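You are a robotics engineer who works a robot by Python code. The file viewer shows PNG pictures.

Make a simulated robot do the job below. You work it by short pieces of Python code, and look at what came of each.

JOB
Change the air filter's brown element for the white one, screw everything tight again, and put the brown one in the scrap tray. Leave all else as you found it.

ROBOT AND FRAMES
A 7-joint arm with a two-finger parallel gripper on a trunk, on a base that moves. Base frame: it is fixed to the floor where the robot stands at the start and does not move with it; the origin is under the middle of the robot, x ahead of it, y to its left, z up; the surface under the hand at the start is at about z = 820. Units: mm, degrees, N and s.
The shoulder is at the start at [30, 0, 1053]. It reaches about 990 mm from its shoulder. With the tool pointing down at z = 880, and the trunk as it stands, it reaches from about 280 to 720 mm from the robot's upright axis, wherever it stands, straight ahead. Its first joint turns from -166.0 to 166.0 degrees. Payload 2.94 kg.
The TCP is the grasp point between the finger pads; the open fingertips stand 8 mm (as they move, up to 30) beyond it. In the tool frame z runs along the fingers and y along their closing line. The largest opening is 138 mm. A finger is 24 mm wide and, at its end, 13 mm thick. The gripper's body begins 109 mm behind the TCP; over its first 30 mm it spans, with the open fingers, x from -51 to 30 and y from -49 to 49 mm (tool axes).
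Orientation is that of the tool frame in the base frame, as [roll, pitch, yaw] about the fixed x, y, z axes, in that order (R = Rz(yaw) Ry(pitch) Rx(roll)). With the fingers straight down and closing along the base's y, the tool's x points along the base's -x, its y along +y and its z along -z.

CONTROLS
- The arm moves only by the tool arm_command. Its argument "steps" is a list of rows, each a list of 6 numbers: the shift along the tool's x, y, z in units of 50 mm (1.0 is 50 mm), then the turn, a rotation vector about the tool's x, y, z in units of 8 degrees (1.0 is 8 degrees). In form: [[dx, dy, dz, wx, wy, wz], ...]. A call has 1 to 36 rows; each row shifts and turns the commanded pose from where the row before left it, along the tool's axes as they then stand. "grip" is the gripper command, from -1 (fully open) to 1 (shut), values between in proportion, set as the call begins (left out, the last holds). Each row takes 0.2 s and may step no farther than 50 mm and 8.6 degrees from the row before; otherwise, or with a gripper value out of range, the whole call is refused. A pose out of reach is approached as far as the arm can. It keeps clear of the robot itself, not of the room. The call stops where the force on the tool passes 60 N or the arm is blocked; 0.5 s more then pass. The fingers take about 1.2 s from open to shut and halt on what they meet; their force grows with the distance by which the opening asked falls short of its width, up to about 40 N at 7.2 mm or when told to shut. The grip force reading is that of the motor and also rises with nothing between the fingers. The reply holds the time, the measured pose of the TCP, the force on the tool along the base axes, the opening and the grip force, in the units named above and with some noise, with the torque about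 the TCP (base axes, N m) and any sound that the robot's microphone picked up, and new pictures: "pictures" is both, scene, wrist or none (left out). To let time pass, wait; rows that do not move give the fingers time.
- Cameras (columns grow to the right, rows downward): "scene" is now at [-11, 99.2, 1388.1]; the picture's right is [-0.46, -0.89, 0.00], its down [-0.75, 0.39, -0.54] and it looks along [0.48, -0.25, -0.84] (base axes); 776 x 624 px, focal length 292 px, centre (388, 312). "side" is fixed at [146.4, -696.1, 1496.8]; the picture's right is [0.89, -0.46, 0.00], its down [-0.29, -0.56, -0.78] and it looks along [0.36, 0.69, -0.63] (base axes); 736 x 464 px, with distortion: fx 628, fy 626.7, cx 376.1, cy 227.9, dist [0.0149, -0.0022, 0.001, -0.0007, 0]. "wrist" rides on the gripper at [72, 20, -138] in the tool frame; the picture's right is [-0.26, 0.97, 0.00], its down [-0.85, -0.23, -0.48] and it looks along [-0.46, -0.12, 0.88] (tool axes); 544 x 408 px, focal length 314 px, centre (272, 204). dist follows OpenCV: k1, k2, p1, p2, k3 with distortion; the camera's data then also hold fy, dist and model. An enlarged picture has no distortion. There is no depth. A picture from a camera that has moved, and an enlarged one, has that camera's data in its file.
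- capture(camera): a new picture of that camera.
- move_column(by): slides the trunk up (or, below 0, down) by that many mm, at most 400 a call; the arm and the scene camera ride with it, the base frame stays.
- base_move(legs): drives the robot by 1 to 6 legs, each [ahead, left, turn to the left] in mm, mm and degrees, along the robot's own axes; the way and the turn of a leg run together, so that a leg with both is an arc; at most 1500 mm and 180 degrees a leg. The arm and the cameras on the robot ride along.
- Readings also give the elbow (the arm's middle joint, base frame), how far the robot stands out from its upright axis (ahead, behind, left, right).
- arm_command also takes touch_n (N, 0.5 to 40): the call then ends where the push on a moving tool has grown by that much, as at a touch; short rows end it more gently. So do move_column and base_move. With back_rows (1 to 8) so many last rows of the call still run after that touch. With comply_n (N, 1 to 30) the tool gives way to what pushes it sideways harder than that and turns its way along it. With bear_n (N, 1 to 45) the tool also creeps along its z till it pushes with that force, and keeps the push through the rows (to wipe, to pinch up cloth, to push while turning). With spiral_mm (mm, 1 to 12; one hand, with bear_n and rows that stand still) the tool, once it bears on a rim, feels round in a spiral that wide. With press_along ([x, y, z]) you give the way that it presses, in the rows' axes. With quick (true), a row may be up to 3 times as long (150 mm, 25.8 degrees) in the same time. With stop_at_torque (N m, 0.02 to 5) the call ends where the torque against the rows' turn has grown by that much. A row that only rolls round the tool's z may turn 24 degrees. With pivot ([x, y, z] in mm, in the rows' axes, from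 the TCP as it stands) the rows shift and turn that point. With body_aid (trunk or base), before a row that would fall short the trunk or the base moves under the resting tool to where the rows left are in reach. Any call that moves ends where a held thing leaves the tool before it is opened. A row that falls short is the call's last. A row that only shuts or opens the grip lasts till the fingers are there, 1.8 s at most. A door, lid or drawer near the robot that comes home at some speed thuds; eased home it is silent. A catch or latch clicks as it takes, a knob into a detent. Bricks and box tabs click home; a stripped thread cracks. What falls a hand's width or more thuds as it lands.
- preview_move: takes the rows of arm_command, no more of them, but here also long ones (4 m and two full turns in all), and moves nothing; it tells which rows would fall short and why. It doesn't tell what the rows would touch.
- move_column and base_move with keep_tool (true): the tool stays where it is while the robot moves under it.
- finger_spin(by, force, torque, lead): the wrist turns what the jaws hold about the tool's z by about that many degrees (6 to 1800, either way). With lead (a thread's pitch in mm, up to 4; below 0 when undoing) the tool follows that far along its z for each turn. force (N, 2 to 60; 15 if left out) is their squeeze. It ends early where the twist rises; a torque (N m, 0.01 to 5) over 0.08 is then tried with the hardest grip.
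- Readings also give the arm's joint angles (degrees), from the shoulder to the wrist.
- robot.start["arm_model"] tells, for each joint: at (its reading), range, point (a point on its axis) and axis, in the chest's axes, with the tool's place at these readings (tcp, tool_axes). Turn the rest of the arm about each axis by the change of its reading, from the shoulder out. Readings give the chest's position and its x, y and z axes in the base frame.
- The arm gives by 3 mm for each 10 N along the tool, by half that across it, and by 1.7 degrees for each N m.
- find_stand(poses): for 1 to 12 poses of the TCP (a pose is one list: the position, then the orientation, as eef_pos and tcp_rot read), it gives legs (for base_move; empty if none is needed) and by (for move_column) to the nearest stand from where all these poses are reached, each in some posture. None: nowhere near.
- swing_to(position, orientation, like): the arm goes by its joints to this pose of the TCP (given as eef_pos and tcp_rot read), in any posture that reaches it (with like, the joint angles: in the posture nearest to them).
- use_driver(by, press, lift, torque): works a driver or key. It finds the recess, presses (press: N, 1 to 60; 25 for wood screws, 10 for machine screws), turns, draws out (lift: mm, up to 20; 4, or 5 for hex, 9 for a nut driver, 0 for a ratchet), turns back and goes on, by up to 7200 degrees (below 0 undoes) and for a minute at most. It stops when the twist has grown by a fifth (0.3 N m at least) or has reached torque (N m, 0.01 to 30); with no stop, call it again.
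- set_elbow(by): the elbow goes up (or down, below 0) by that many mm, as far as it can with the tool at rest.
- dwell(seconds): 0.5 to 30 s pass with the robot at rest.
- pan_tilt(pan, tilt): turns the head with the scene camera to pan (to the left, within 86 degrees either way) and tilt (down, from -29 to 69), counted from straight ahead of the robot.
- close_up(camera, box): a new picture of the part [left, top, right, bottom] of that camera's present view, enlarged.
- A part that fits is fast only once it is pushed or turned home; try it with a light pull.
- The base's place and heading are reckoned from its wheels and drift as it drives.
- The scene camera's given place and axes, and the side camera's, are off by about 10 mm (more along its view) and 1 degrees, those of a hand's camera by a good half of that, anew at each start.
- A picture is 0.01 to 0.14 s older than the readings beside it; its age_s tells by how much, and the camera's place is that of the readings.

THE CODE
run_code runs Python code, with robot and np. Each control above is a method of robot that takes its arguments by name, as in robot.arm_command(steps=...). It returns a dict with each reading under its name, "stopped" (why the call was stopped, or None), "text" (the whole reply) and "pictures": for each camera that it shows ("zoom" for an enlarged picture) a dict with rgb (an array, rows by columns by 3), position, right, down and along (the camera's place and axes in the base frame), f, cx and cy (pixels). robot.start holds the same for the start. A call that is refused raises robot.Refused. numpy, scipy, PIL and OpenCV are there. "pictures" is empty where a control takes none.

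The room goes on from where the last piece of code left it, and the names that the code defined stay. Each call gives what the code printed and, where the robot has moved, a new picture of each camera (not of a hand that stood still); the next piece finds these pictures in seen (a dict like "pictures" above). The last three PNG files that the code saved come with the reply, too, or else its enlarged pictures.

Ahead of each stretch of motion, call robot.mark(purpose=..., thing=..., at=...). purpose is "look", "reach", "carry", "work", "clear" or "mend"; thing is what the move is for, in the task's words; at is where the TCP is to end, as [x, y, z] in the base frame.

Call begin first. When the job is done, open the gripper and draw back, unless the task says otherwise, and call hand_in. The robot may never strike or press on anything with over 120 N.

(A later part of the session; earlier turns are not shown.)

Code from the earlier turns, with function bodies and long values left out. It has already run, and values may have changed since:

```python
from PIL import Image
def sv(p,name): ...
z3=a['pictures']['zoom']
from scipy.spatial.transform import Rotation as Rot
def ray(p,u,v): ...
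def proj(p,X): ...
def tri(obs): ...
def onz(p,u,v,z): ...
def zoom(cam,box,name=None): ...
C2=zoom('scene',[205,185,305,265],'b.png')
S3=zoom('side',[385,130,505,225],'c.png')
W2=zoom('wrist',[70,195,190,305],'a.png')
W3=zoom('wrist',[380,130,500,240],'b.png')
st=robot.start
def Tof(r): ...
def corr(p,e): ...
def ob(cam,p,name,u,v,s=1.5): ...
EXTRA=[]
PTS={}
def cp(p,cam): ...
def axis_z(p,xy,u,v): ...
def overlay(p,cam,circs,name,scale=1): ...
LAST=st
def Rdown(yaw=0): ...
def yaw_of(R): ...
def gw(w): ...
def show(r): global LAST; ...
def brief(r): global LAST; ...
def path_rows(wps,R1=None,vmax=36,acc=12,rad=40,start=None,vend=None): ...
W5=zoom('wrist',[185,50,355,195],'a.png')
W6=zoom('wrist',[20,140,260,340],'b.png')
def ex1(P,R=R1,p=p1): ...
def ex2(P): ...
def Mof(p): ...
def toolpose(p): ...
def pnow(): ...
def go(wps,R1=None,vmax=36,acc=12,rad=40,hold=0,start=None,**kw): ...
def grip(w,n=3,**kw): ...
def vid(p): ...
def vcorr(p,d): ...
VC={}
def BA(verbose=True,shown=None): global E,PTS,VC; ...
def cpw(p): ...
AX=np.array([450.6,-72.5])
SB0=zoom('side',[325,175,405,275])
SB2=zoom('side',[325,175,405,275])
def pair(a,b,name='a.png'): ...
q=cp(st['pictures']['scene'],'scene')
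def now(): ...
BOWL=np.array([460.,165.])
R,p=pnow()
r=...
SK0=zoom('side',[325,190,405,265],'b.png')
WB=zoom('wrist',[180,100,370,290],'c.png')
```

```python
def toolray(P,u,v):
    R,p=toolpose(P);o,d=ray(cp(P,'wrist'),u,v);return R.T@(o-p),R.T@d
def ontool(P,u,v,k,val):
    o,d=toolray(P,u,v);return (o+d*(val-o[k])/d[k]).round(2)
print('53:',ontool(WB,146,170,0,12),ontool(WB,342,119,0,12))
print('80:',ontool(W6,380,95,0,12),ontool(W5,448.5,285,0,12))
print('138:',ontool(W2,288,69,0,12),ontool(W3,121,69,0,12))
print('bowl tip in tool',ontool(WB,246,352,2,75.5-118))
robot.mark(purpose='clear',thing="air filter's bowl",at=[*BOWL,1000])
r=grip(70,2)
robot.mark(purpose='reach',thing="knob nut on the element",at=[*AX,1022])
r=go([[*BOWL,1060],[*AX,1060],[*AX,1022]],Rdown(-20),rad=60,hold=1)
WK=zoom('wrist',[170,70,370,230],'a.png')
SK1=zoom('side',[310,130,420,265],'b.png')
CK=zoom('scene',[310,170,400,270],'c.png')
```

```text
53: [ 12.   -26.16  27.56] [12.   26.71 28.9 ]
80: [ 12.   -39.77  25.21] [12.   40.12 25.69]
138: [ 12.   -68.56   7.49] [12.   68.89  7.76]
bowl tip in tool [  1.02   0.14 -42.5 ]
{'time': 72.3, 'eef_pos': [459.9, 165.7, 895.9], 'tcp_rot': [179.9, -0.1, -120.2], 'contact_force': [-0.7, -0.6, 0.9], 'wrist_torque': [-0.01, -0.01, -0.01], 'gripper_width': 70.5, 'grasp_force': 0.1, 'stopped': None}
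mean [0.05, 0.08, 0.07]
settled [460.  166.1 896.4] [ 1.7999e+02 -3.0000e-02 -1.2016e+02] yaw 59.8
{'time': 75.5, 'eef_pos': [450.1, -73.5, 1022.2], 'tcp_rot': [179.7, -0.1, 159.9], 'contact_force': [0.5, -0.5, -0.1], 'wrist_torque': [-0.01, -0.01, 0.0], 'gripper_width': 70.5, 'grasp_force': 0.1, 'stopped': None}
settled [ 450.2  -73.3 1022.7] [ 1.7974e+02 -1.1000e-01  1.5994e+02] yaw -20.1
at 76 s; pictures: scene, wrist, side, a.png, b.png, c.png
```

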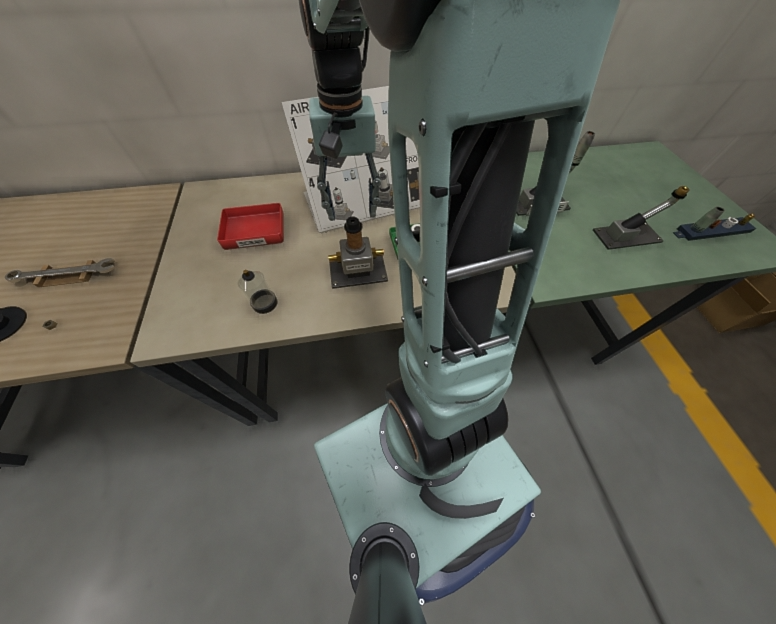

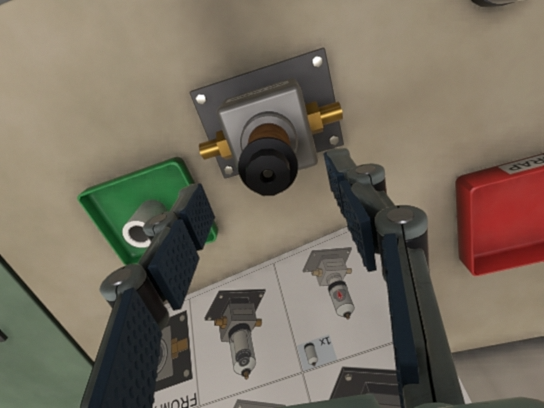

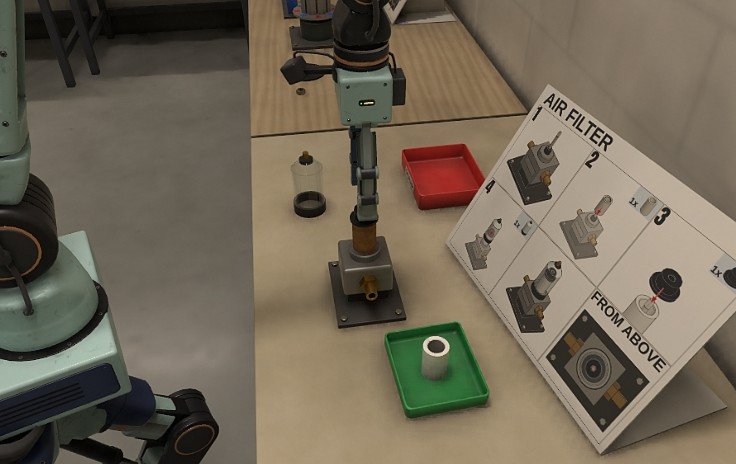

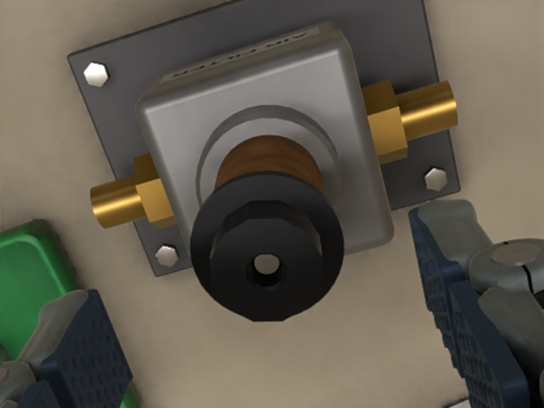

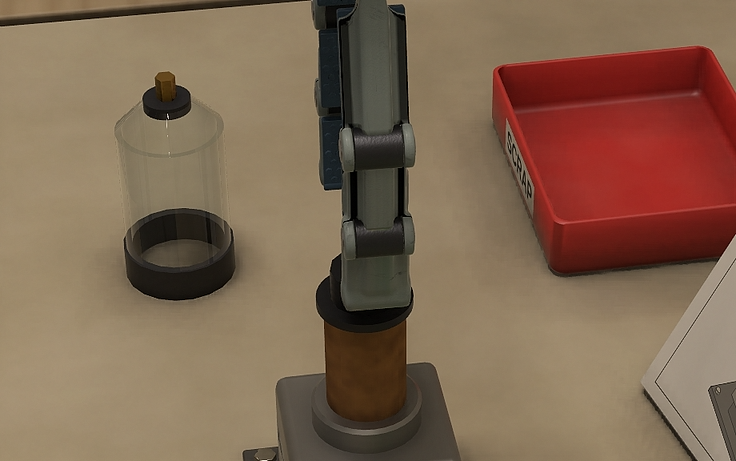

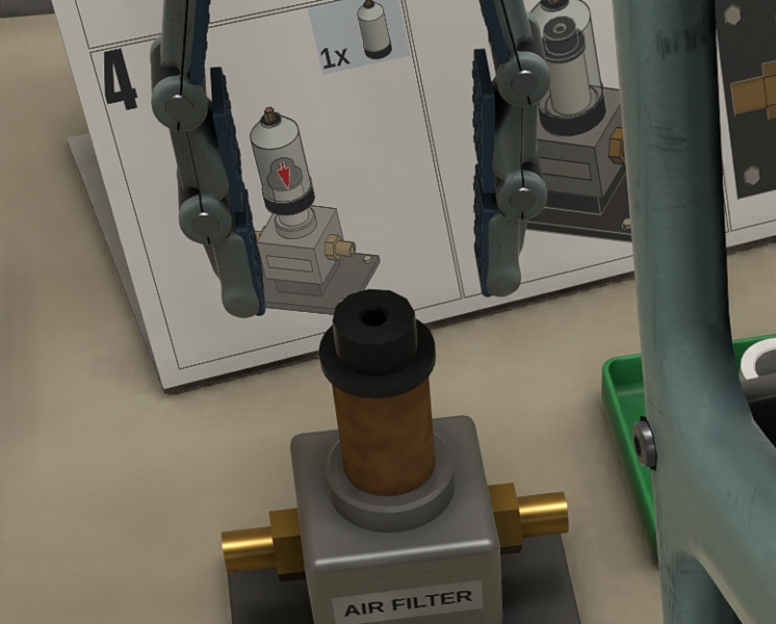

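```python
for n,uv in [('B2',(96,74.5)),('B3',(166.5,255)),('B4',(435.5,180)),('knob',(266.5,269.5))]: ob('wrist',WK,n,*uv)
ob('side',SK0,'knob',361,112.5);ob('scene',z3,'knob',342,160,2)
EXTRA.append(lambda P:(P['knob']-P['tip'])[:2]/0.2)
BA(shown=['tip','knob','white','B1'])
def truetool(P): return toolpose(vcorr(P,VC[vid(P)]))
R,p=truetool(WK)
print('tool',p.round(1),Rot.from_matrix(R).as_euler('xyz',degrees=True).round(2),'knob in tool',(R.T@(PTS['knob']-p)).round(2))
print('70:',ontool(WK,97,290,0,12),ontool(WK,409,211,0,12))
print(CK['position'],proj(cp(CK,'scene'),PTS['knob']))
```

```text
scene [-1.7  -4.25 -9.57 -0.57  1.34  0.43]
side [-2.78  1.16  0.13  0.4   0.03  0.16]
wrist [ 2.99 -2.69  1.53  0.23 -0.06 -0.27]
(np.float64(166.0), np.float64(-251.4), np.float64(1293.0)) [ 0.01 -0.2   0.05 -0.06 -0.02 -0.04]
(np.float64(376.3), np.float64(-51.7), np.float64(1113.4)) [ 0.85 -0.91 -0.01  0.04  0.02  0.03]
(np.float64(380.6), np.float64(-51.1), np.float64(1203.3)) [-0.19  0.94 -0.1  -0.07 -0.07  0.04]
(np.float64(389.3), np.float64(-30.3), np.float64(1161.9)) [-0.01  0.03  0.12  0.05  0.1   0.02]
B1 [431.6  -3.  831.2] [0.7 0.7 1.4]
knob [450.6 -72.5 979.3] [0.6 0.6 1. ]
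tip [ 450.7  -72.5 1017.9] [0.6 0.5 0.9]
white [ 461.7 -253.5  873.3] [0.9 0.9 1.3]
rms 0.2629135837153795
tool [ 450.3  -73.1 1023.3] [179.77  -0.23 160.  ] knob in tool [-0.26  0.52 43.96]
70: [ 12.   -34.93  26.37] [12.   35.42 26.89]
[ -10.9   99.2 1388.3] [373.58941175 315.57880527]
at 76 s; pictures: none, as the robot has not moved
```

```python
robot.mark(purpose='reach',thing="knob nut on the element",at=[*AX,997])
r=go([[*AX,997.3]],Rdown(-20),vmax=10,acc=6,start=truetool(WK),grip=gw(40),hold=1)
WK2=zoom('wrist',[170,70,370,230],'a.png')
CK2=zoom('scene',[310,170,400,270],'c.png')
for n in ['B1','B2','B3','B4','knob']: print(n,proj(cp(WK2,'wrist'),PTS[n]).round(1))
```

```text
{'time': 76.6, 'eef_pos': [452.4, -74.2, 995.8], 'tcp_rot': [-179.6, 0.2, 159.9], 'contact_force': [0.4, -0.8, -0.2], 'wrist_torque': [0.07, 0.01, -0.01], 'gripper_width': 40.6, 'grasp_force': 0.1, 'stopped': None}
settled [451.5 -73.7 996.3] [-179.55    0.23  159.88] yaw -20.1
B1 [407.9 -23. ]
B2 [85.1 80.7]
B3 [163.  273.7]
B4 [452.  193.6]
knob [265.3 316.4]
at 77 s; pictures: scene, wrist, side, a.png, c.png
```

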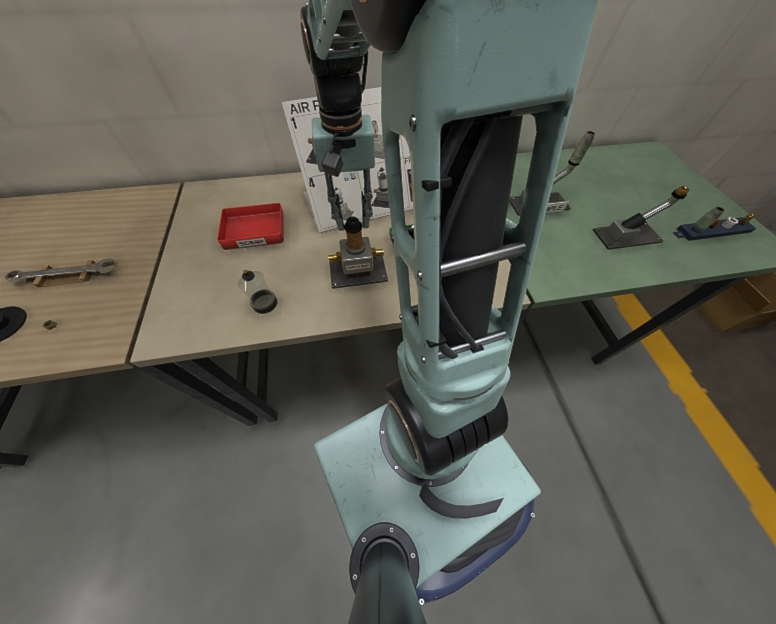

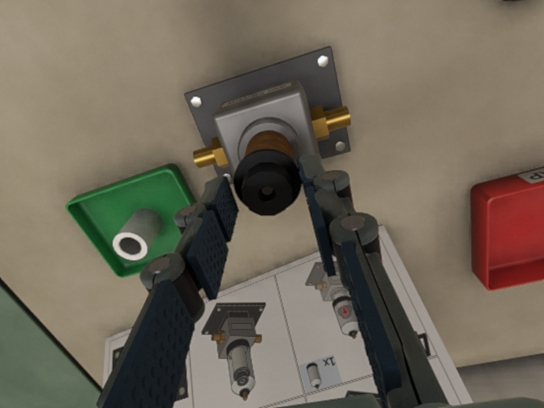

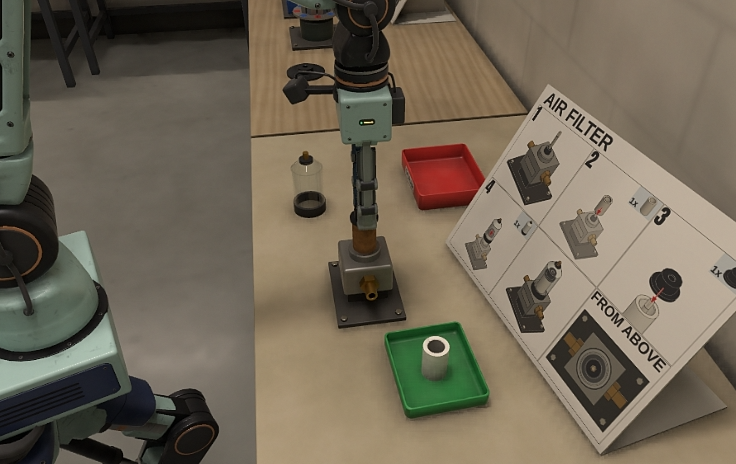

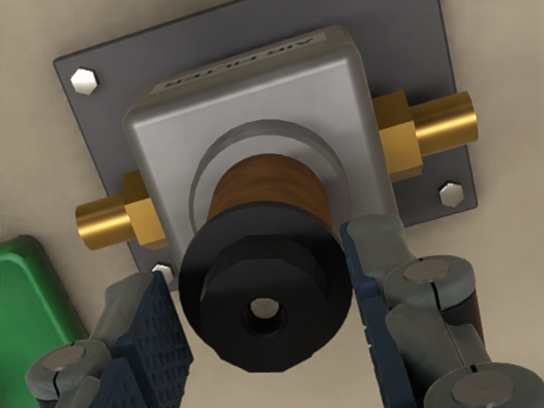

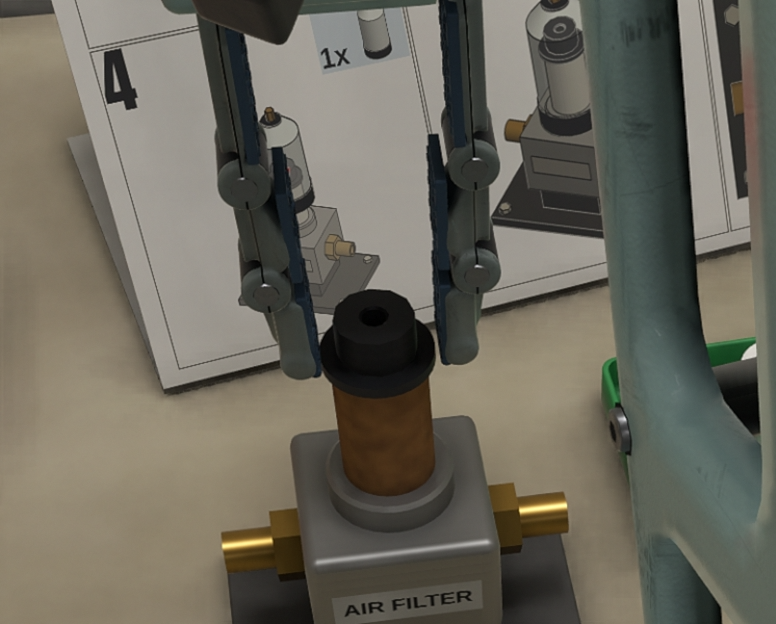

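```python
for n,uv in [('B2',(84,81.5)),('B4',(451,194)),('knob',(264.5,315.5))]: ob('wrist',WK2,n,*uv)
BA(verbose=False)
R,p=truetool(WK2)
print('tool',p.round(1),'knob',PTS['knob'].round(1),'knob in tool',(R.T@(PTS['knob']-p)).round(2))
print('40:',ontool(WK2,161,270,0,12),ontool(WK2,339,225,0,12))
q=cp(CK2,'scene')
for y in (-20.3,20.3): print([proj(q,p+R@np.array([12,y,z])).round(1) for z in (27,28,29,30)])
```

```text
tool [450.7 -73.  997. ] knob [450.6 -72.5 979.3] knob in tool [ 0.36  0.6  17.71]
40: [ 12.   -20.27  28.82] [12.   20.37 29.  ]
[array([440.5, 355.2]), array([440.7, 357.4]), array([440.9, 359.7]), array([441.1, 362. ])]
[array([320.5, 366.5]), array([320.8, 368.8]), array([321.2, 371.1]), array([321.5, 373.3])]
at 77 s; pictures: none, as the robot has not moved
```

```python
robot.mark(purpose='work',thing="knob nut on the element",at=[*AX,1006])
r=show(robot.finger_spin(by=-1800,force=20,torque=1.0,lead=-1.25))
pnow()
WK3=zoom('wrist',[170,70,370,230],'a.png')
SK3=zoom('side',[325,190,405,265],'b.png')
CK3=zoom('scene',[310,170,400,270],'c.png')
```

```text
time: 133.3
eef_pos: [451.2, -73.0, 1006.2]
tcp_rot: [-179.7, -0.5, -29.4]
contact_force: [0.0, -1.2, 0.5]
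wrist_torque: [0.0, 0.01, 0.0]
gripper_width: 27.9
grasp_force: 39.5
joint angles: [19.5, 10.0, 10.7, 106.4, -2.1, 63.3, -158.6]
elbow: [121.7, -28.5, 1401.6]
trunk travel left (down, up): [-274.0, 180.0]
robot x, y, heading: [4.0, -1.1, 0.2]
stands out: [525.0, 283.0, 283.0, 283.0]
chest position: [-0.2, 0.1, 1053.9]
chest axes: [[1.0, 0.0, 0.0], [0.0, 1.0, 0.0], [0.0, 0.0, 1.0]]
head pan, tilt: [-27.4, 57.3]
fingers rolled: -1610.0
strokes: 10
stopped: it has come off its thread and is still held
settled [ 450.7  -72.4 1006.9] [-179.73   -0.49  -29.44] yaw 150.6
at 133 s; pictures: scene, wrist, side, a.png, b.png, c.png
```

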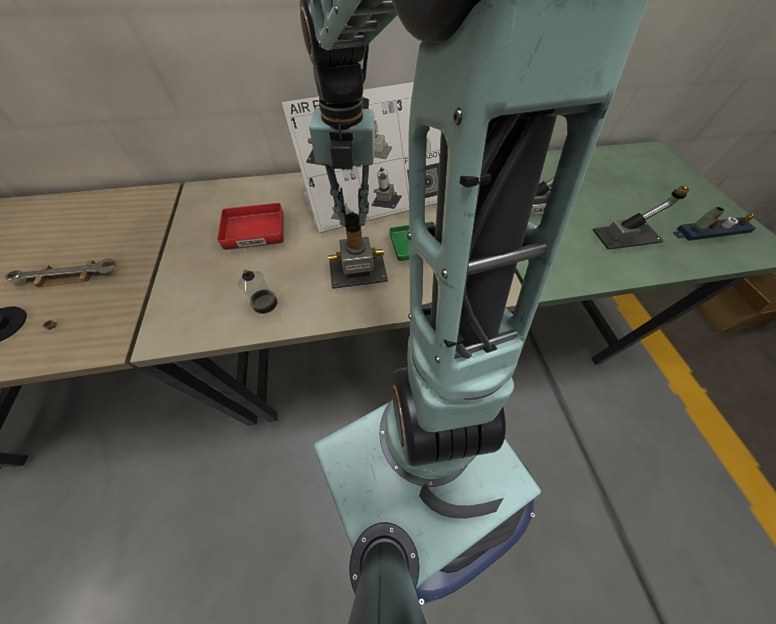

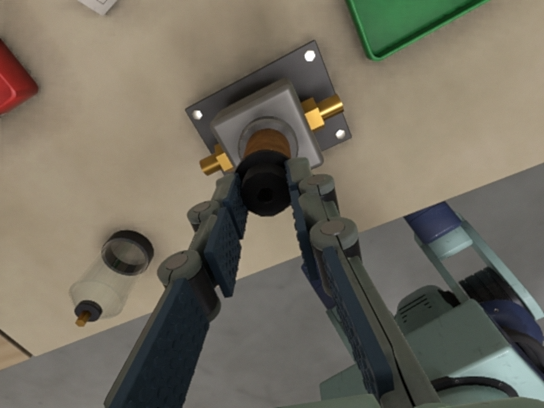

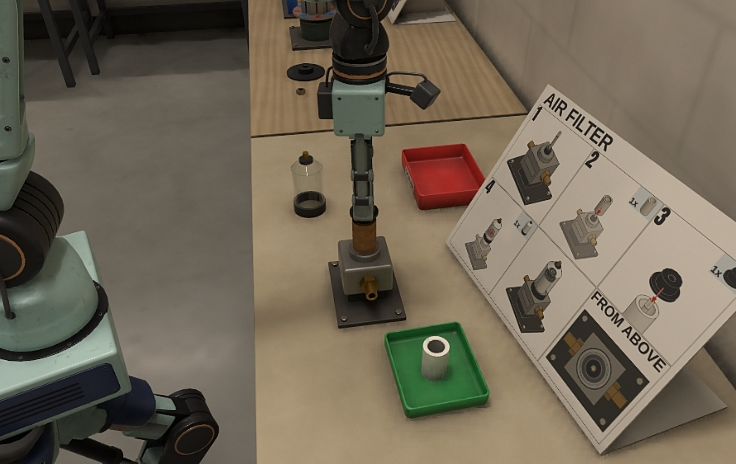

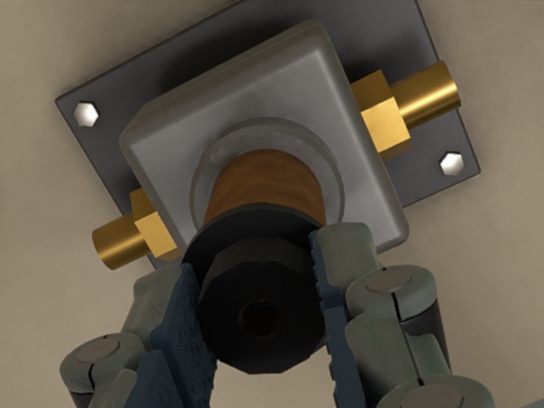

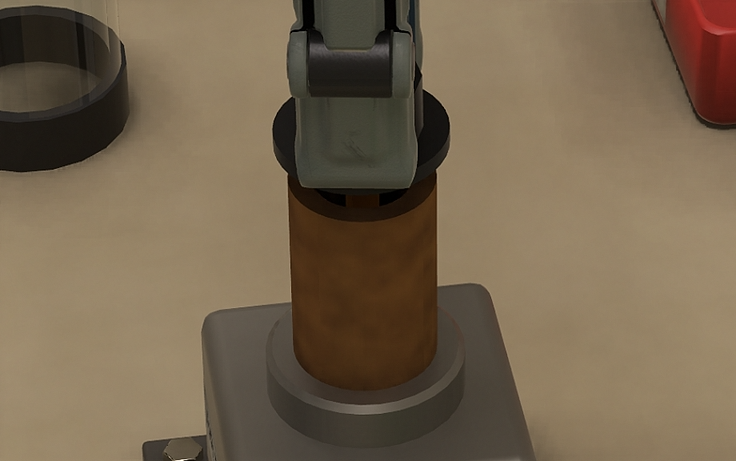

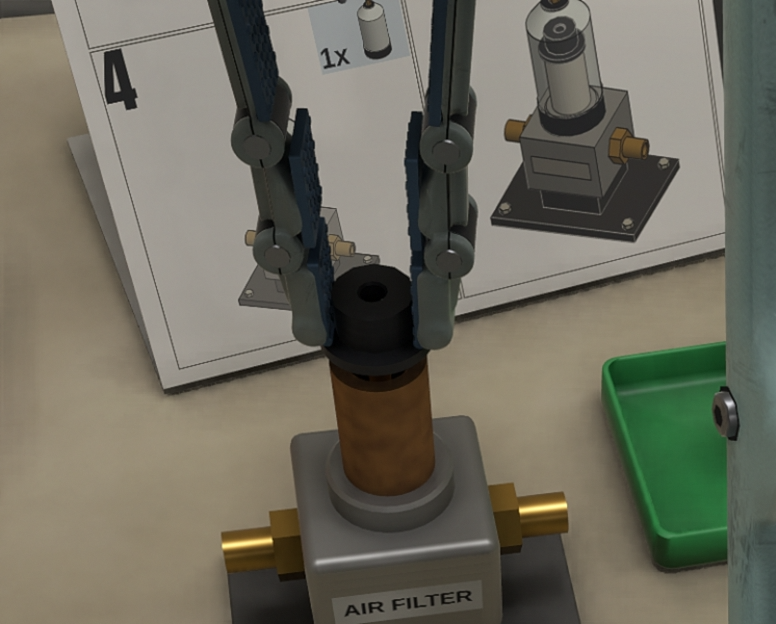

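```python
KNOB=np.array([445.,72.])
R,p=now()
robot.mark(purpose='carry',thing="knob nut",at=[*KNOB,856])
r=go([[p[0],p[1],1050],[*KNOB,1045],[*KNOB,866]],Rdown(65),rad=30,vmax=30)
if not r['stopped']:
    r=go([[*KNOB,849]],Rdown(65),vmax=2.5,acc=3,touch_n=4)
WK4=zoom('wrist',[170,70,370,230],'a.png')
SK4=zoom('side',[325,190,405,265],'b.png')
zoom('side',[270,120,420,280],'c.png');
```

```text
{'time': 136.5, 'eef_pos': [444.0, 69.8, 866.1], 'tcp_rot': [179.7, -0.3, -114.9], 'contact_force': [-0.5, -0.1, -0.4], 'wrist_torque': [-0.01, 0.0, -0.03], 'gripper_width': 27.9, 'grasp_force': 39.9, 'stopped': None}
settled [443.1  70.  866. ] [ 179.76   -0.3  -114.92] yaw 65.1
{'time': 138.3, 'eef_pos': [445.6, 73.7, 854.6], 'tcp_rot': [180.0, 0.3, -114.9], 'contact_force': [-0.3, -0.2, 1.2], 'wrist_torque': [-0.05, -0.04, 0.02], 'gripper_width': 27.9, 'grasp_force': 39.6, 'stopped': "stopped in row 7: the force on the tool changed by as much as was asked; the commanded pose now lies on the row's line, as far along as the tool got"}
settled [445.   73.5 854.8] [ 179.98    0.2  -114.9 ] yaw 65.1
at 138 s; pictures: scene, wrist, side, a.png, b.png, c.png
```

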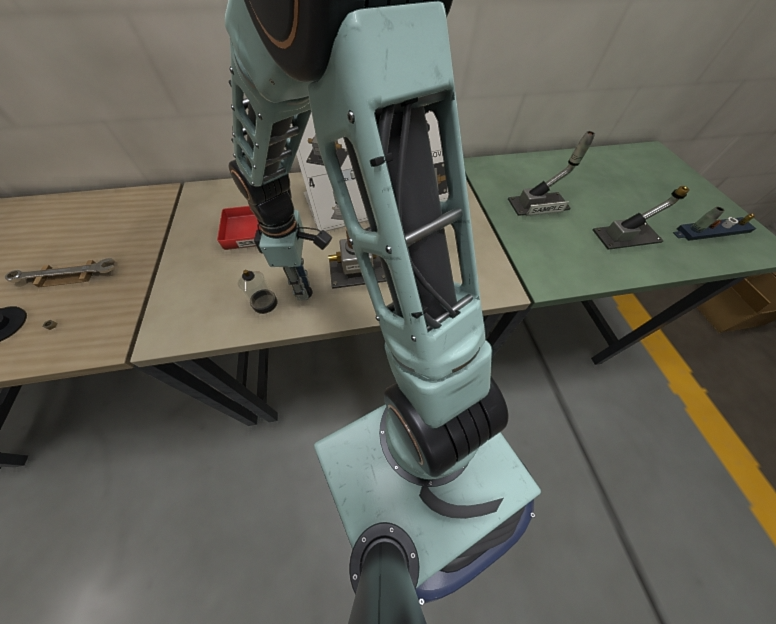

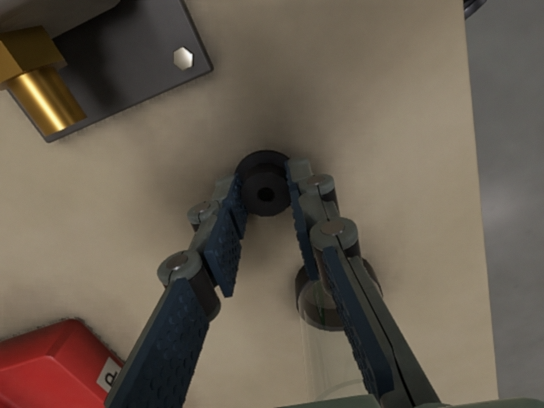

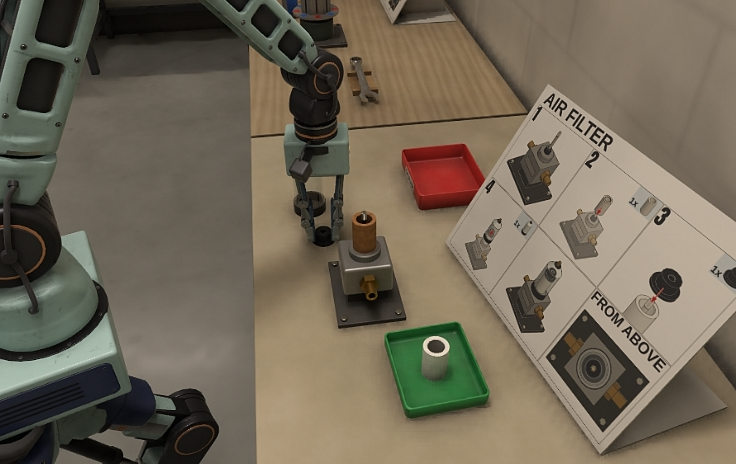

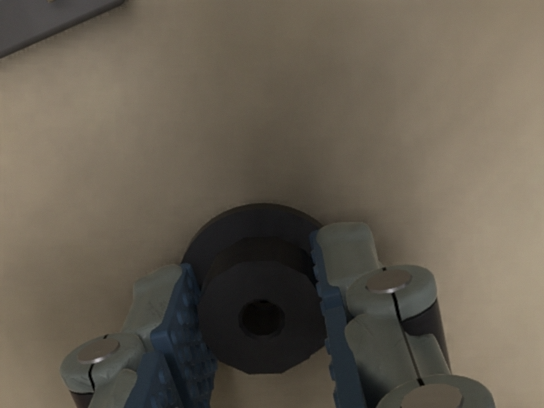

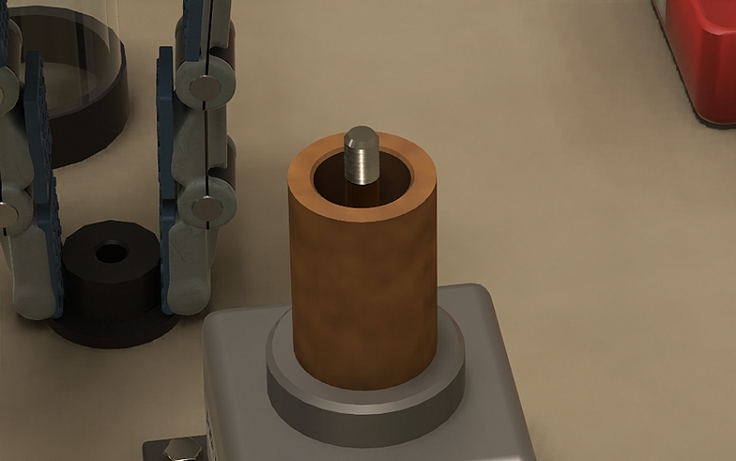

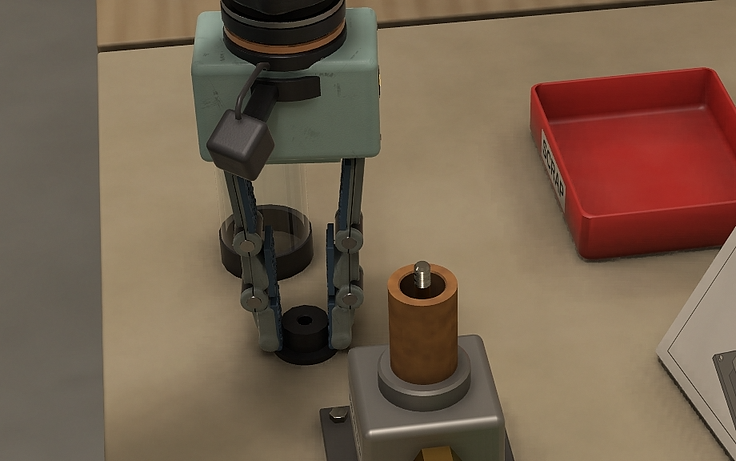

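```python
KNOBPOSE=now()
q=cp(SK4,'side')
print('stud top',axis_z(q,AX,361,131),'elem top',axis_z(q,AX,362.5,176))
print('knob on table',onz(q,111,252.5,838.5), 'in tool',ontool(WK4,261.5,318,2,17))
qs=cp(C2,'scene');qd=cp(S3,'side')
T=[tri([(qs,*a),(qd,*b)])[0] for a,b in [((98,432),(163,96)),((136,186),(462,67)),((584,378),(249,317))]];print(T,(T[1]+T[2])/2)
def prev(poses):
    R,p=now();rows=[]
    for X,yaw in poses:
        R2=Rdown(yaw) if np.isscalar(yaw) else yaw;X=np.array(X,float)
        rows.append([*map(float,R.T@(X-p)/50),*map(float,Rot.from_matrix(R.T@R2).as_rotvec(degrees=True)/8)]);R,p=R2,X
    print(robot.preview_move(steps=rows)['text'])
for tx in (710,695,685):
    prev([([445,73,1040],40),([*AX,1040],0),([*AX,964],0),([*AX,1060],0),([600,60,1000],0),([tx,122,935],0),([tx,122,872],0)])
```

```text
stud top (np.float64(974.2724757498426), np.float64(0.22527469904802816)) elem top (np.float64(961.4776778347573), np.float64(0.22733979357770423))
knob on table [445.3  72.3 838.5] in tool [ 0.36 -0.04 17.  ]
[array([678.2, 213.6, 854.9]), array([797.4, 176.3, 854.8]), array([629.3,  64.9, 855.2])] [713.35 120.6  855.  ]
every row is in reach
every row is in reach
every row is in reach
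at 138 s; pictures: scene, wrist, side
```

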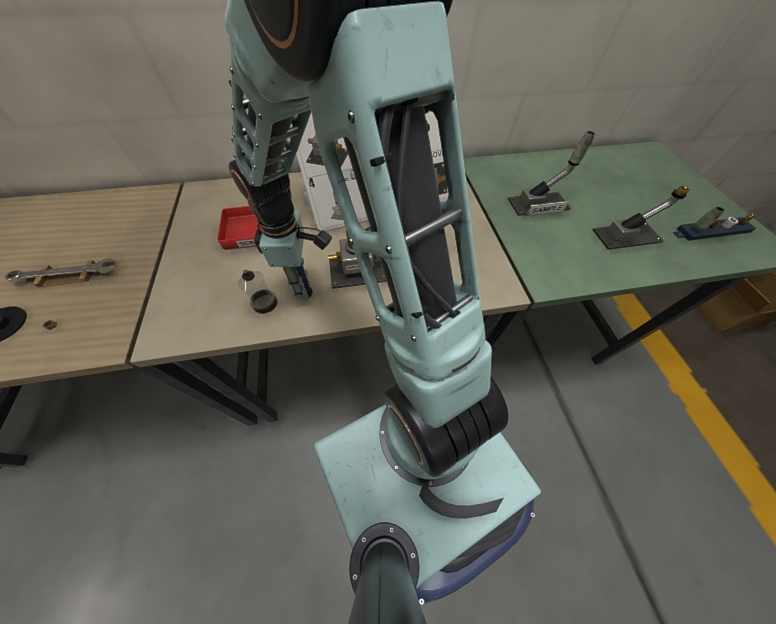

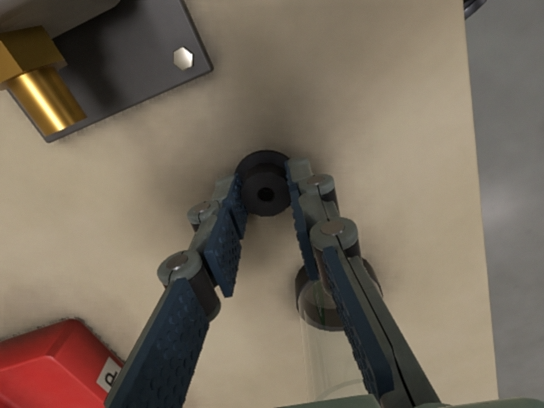

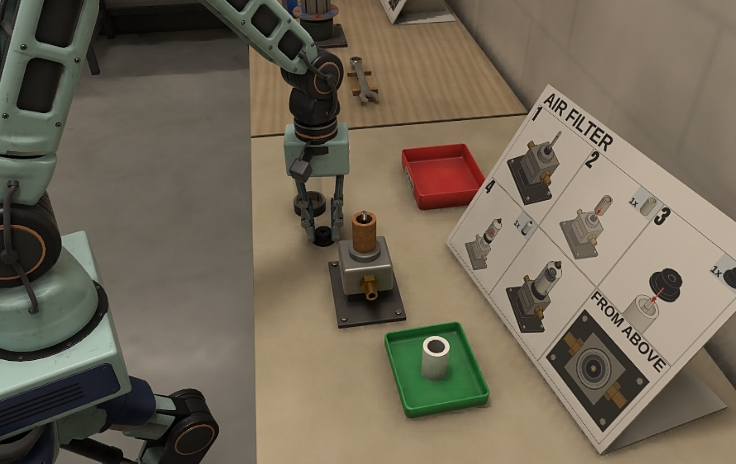

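```python
robot.mark(purpose='clear',thing="knob nut",at=[*KNOB,900])
r=grip(54,1)
robot.mark(purpose='reach',thing="brown element",at=[*AX,965])
r=go([[*KNOB,1045],[*AX,1045],[*AX,965]],Rdown(0),rad=45,hold=1)
WE0=zoom('wrist',[170,90,370,250],'a.png')
overlay(WE0,'wrist',[(*AX,961.5,34),(*AX,974.3,6)],'a.png',2)
```

```text
{'time': 139.1, 'eef_pos': [445.6, 73.7, 854.6], 'tcp_rot': [180.0, 0.3, -114.9], 'contact_force': [-0.2, 0.3, 0.4], 'wrist_torque': [0.0, 0.03, -0.01], 'gripper_width': 54.0, 'grasp_force': 0.1, 'stopped': None}
mean [0.17, -0.17, 0.09]
settled [445.   73.5 854.8] [ 179.98    0.19 -114.9 ] yaw 65.1
{'time': 142.4, 'eef_pos': [451.4, -73.5, 963.5], 'tcp_rot': [179.9, 0.2, 179.9], 'contact_force': [0.2, -0.4, 0.1], 'wrist_torque': [-0.01, 0.01, -0.01], 'gripper_width': 54.0, 'grasp_force': 0.0, 'stopped': None}
settled [451.  -73.8 963.9] [1.7995e+02 1.7000e-01 1.7990e+02] yaw -0.1
at 142 s; pictures: scene, wrist, side, a.png
```

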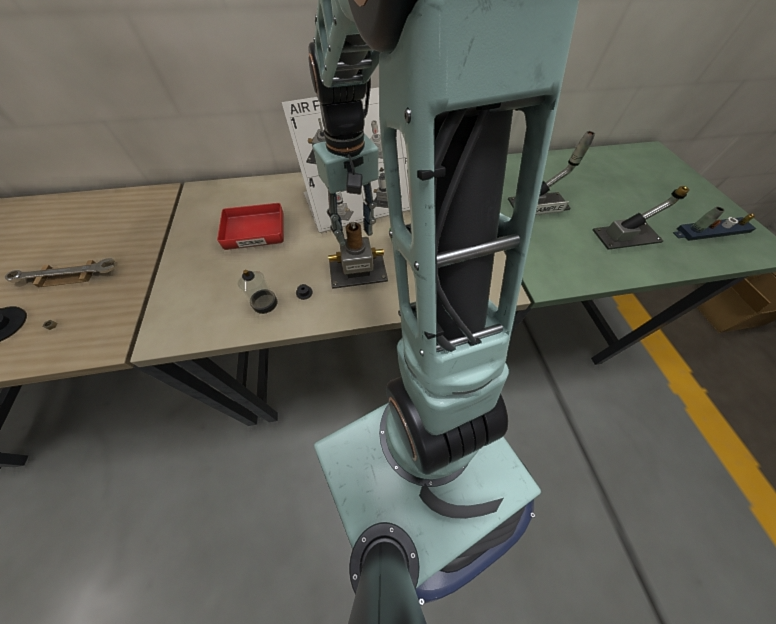

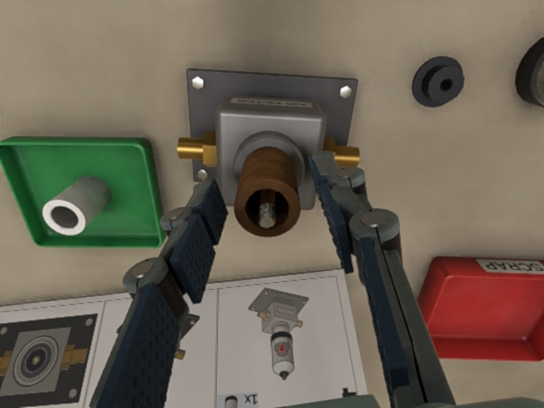

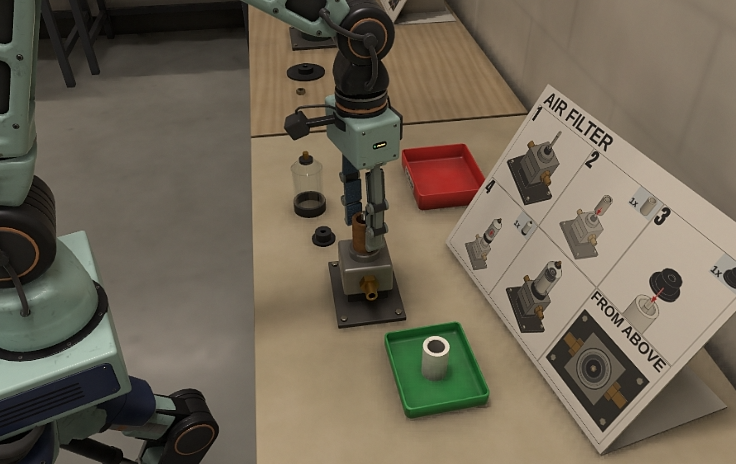

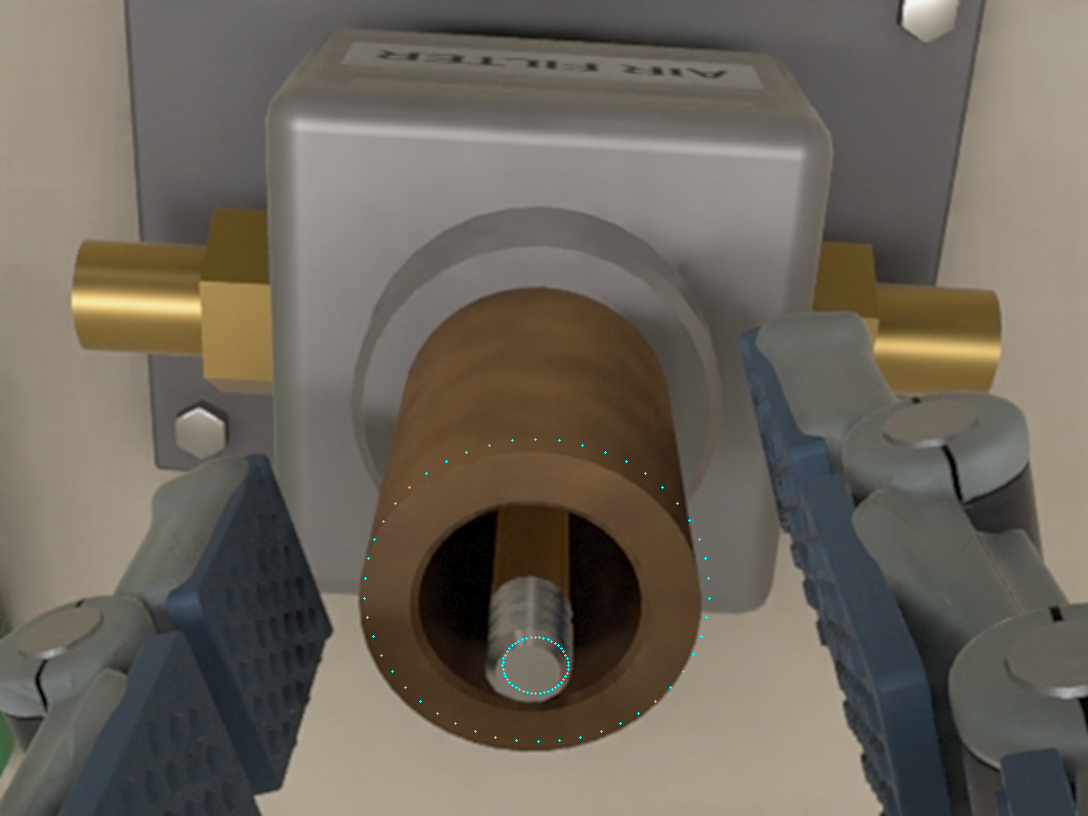

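```python
r=grip(30.5,2)
SCRAP=np.array([703.,123.])
if 31<r['gripper_width']<36:
    robot.mark(purpose='carry',thing="brown element",at=[*SCRAP,875])
    r=go([[*AX,1075],[*SCRAP,990],[*SCRAP,885]],Rdown(0),rad=40)
    if not r['stopped']:
        R,p=now()
        r=go([[p[0],p[1],866]],R,vmax=2.5,acc=3,touch_n=3)
zoom('side',[385,80,505,225],'a.png');
SK5=zoom('side',[325,190,405,265],'b.png')
```

```text
{'time': 143.6, 'eef_pos': [451.5, -73.6, 963.6], 'tcp_rot': [179.9, 0.2, 179.9], 'contact_force': [0.4, 0.3, -0.8], 'wrist_torque': [0.02, 0.0, 0.01], 'gripper_width': 33.3, 'grasp_force': 11.7, 'stopped': None}
mean [0.01, 0.09, -0.04]
settled [451.1 -73.8 963.9] [179.96   0.18 179.9 ] yaw -0.1
{'time': 147.6, 'eef_pos': [701.0, 125.9, 885.3], 'tcp_rot': [180.0, -0.1, 179.9], 'contact_force': [0.0, 0.3, -0.8], 'wrist_torque': [0.02, -0.04, 0.03], 'gripper_width': 33.3, 'grasp_force': 11.4, 'stopped': None}
settled [700.7 126.4 885.4] [-1.7996e+02 -1.3000e-01  1.7987e+02] yaw -0.1
{'time': 149.6, 'eef_pos': [704.0, 123.2, 874.7], 'tcp_rot': [180.0, -0.1, 179.9], 'contact_force': [-0.2, 0.3, 0.0], 'wrist_torque': [0.01, 0.02, -0.05], 'gripper_width': 33.3, 'grasp_force': 10.8, 'stopped': "stopped in row 8: the force on the tool changed by as much as was asked; the commanded pose now lies on the row's line, as far along as the tool got"}
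settled [702.5 123.4 875.6] [-1.8000e+02 -1.0000e-01  1.7992e+02] yaw -0.1
at 150 s; pictures: scene, wrist, side, a.png, b.png
```

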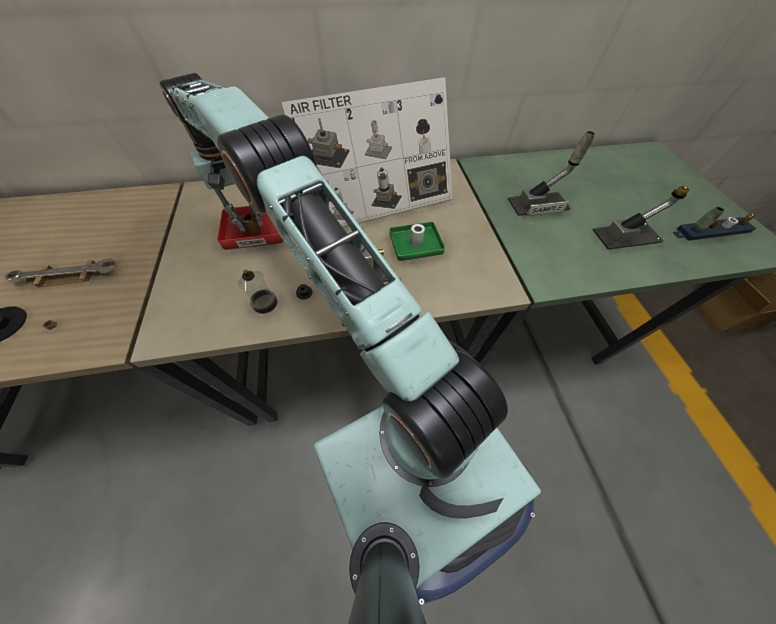

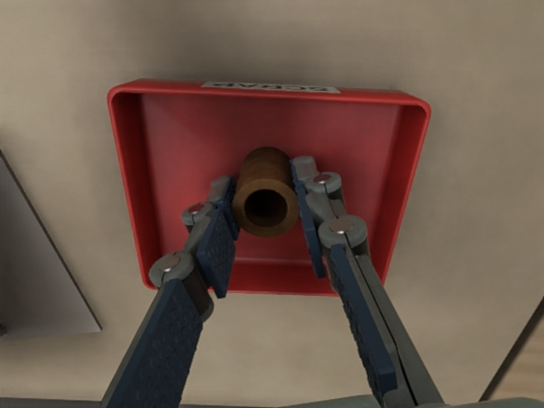

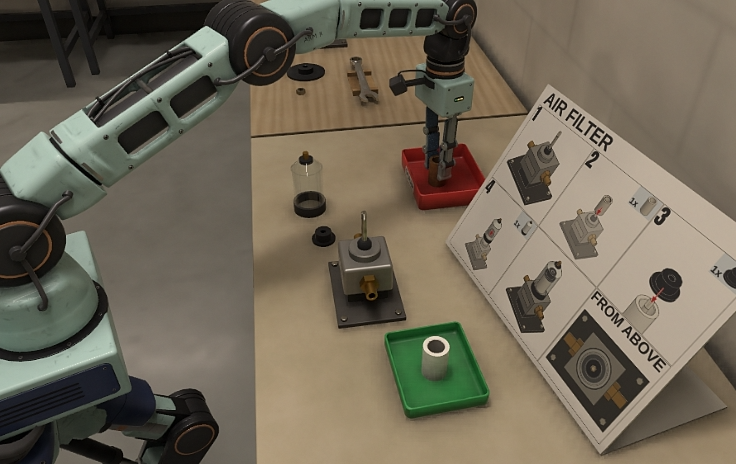

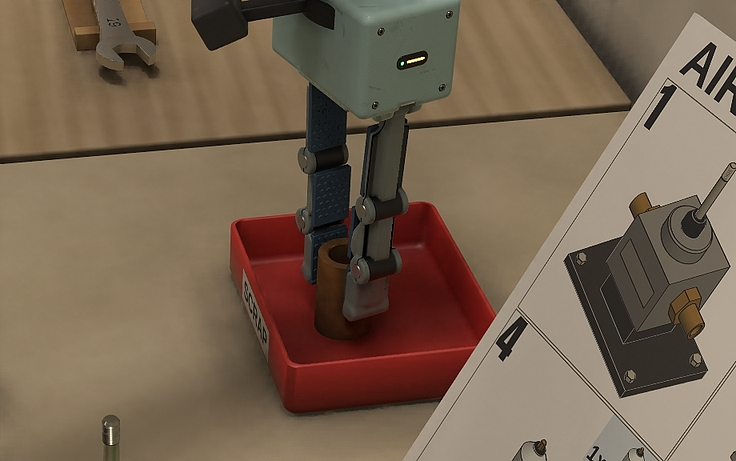

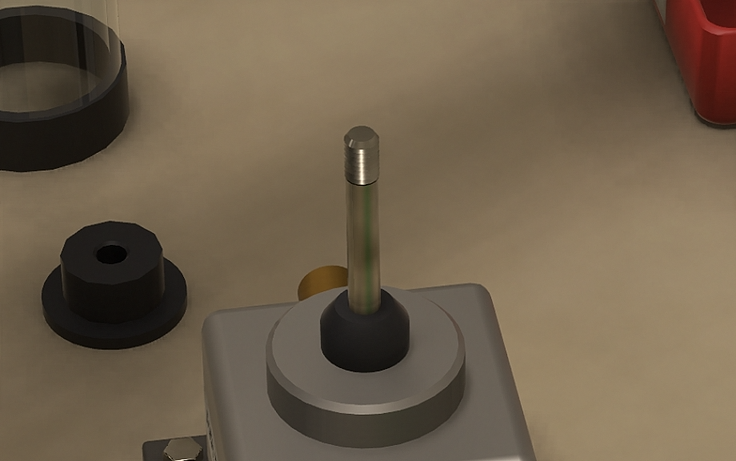

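```python
robot.mark(purpose='clear',thing="brown element",at=[*SCRAP,930])
r=grip(56,1)
WH=PTS['white'][:2].copy();print(PTS['white'])
robot.mark(purpose='reach',thing="white element",at=[*WH,876])
r=go([[*SCRAP,975],[505,-70,1045],[*WH,990],[*WH,876]],Rdown(0),rad=55,vmax=40,hold=1)
WW=zoom('wrist',[170,90,370,250])
overlay(WW,'wrist',[(*WH,873,34)],'a.png',2)
```

```text
{'time': 150.4, 'eef_pos': [703.5, 122.7, 875.7], 'tcp_rot': [180.0, -0.1, 179.9], 'contact_force': [-0.2, -0.1, -0.5], 'wrist_torque': [0.0, 0.02, -0.01], 'gripper_width': 55.8, 'grasp_force': 0.1, 'stopped': None}
mean [-0.02, 0.0, 0.08]
settled [703.3 122.9 875.6] [-1.7997e+02 -1.4000e-01  1.7990e+02] yaw -0.1
[ 461.57885458 -253.47632681  873.33389113]
{'time': 154.9, 'eef_pos': [462.9, -254.0, 872.6], 'tcp_rot': [-180.0, 0.1, 180.0], 'contact_force': [0.5, -0.5, 0.0], 'wrist_torque': [0.05, 0.0, 0.02], 'gripper_width': 55.8, 'grasp_force': 0.0, 'stopped': None}
settled [ 461.7 -253.8  873.4] [-1.7996e+02  9.0000e-02  1.7997e+02] yaw -0.0
at 155 s; pictures: scene, wrist, side, a.png
```

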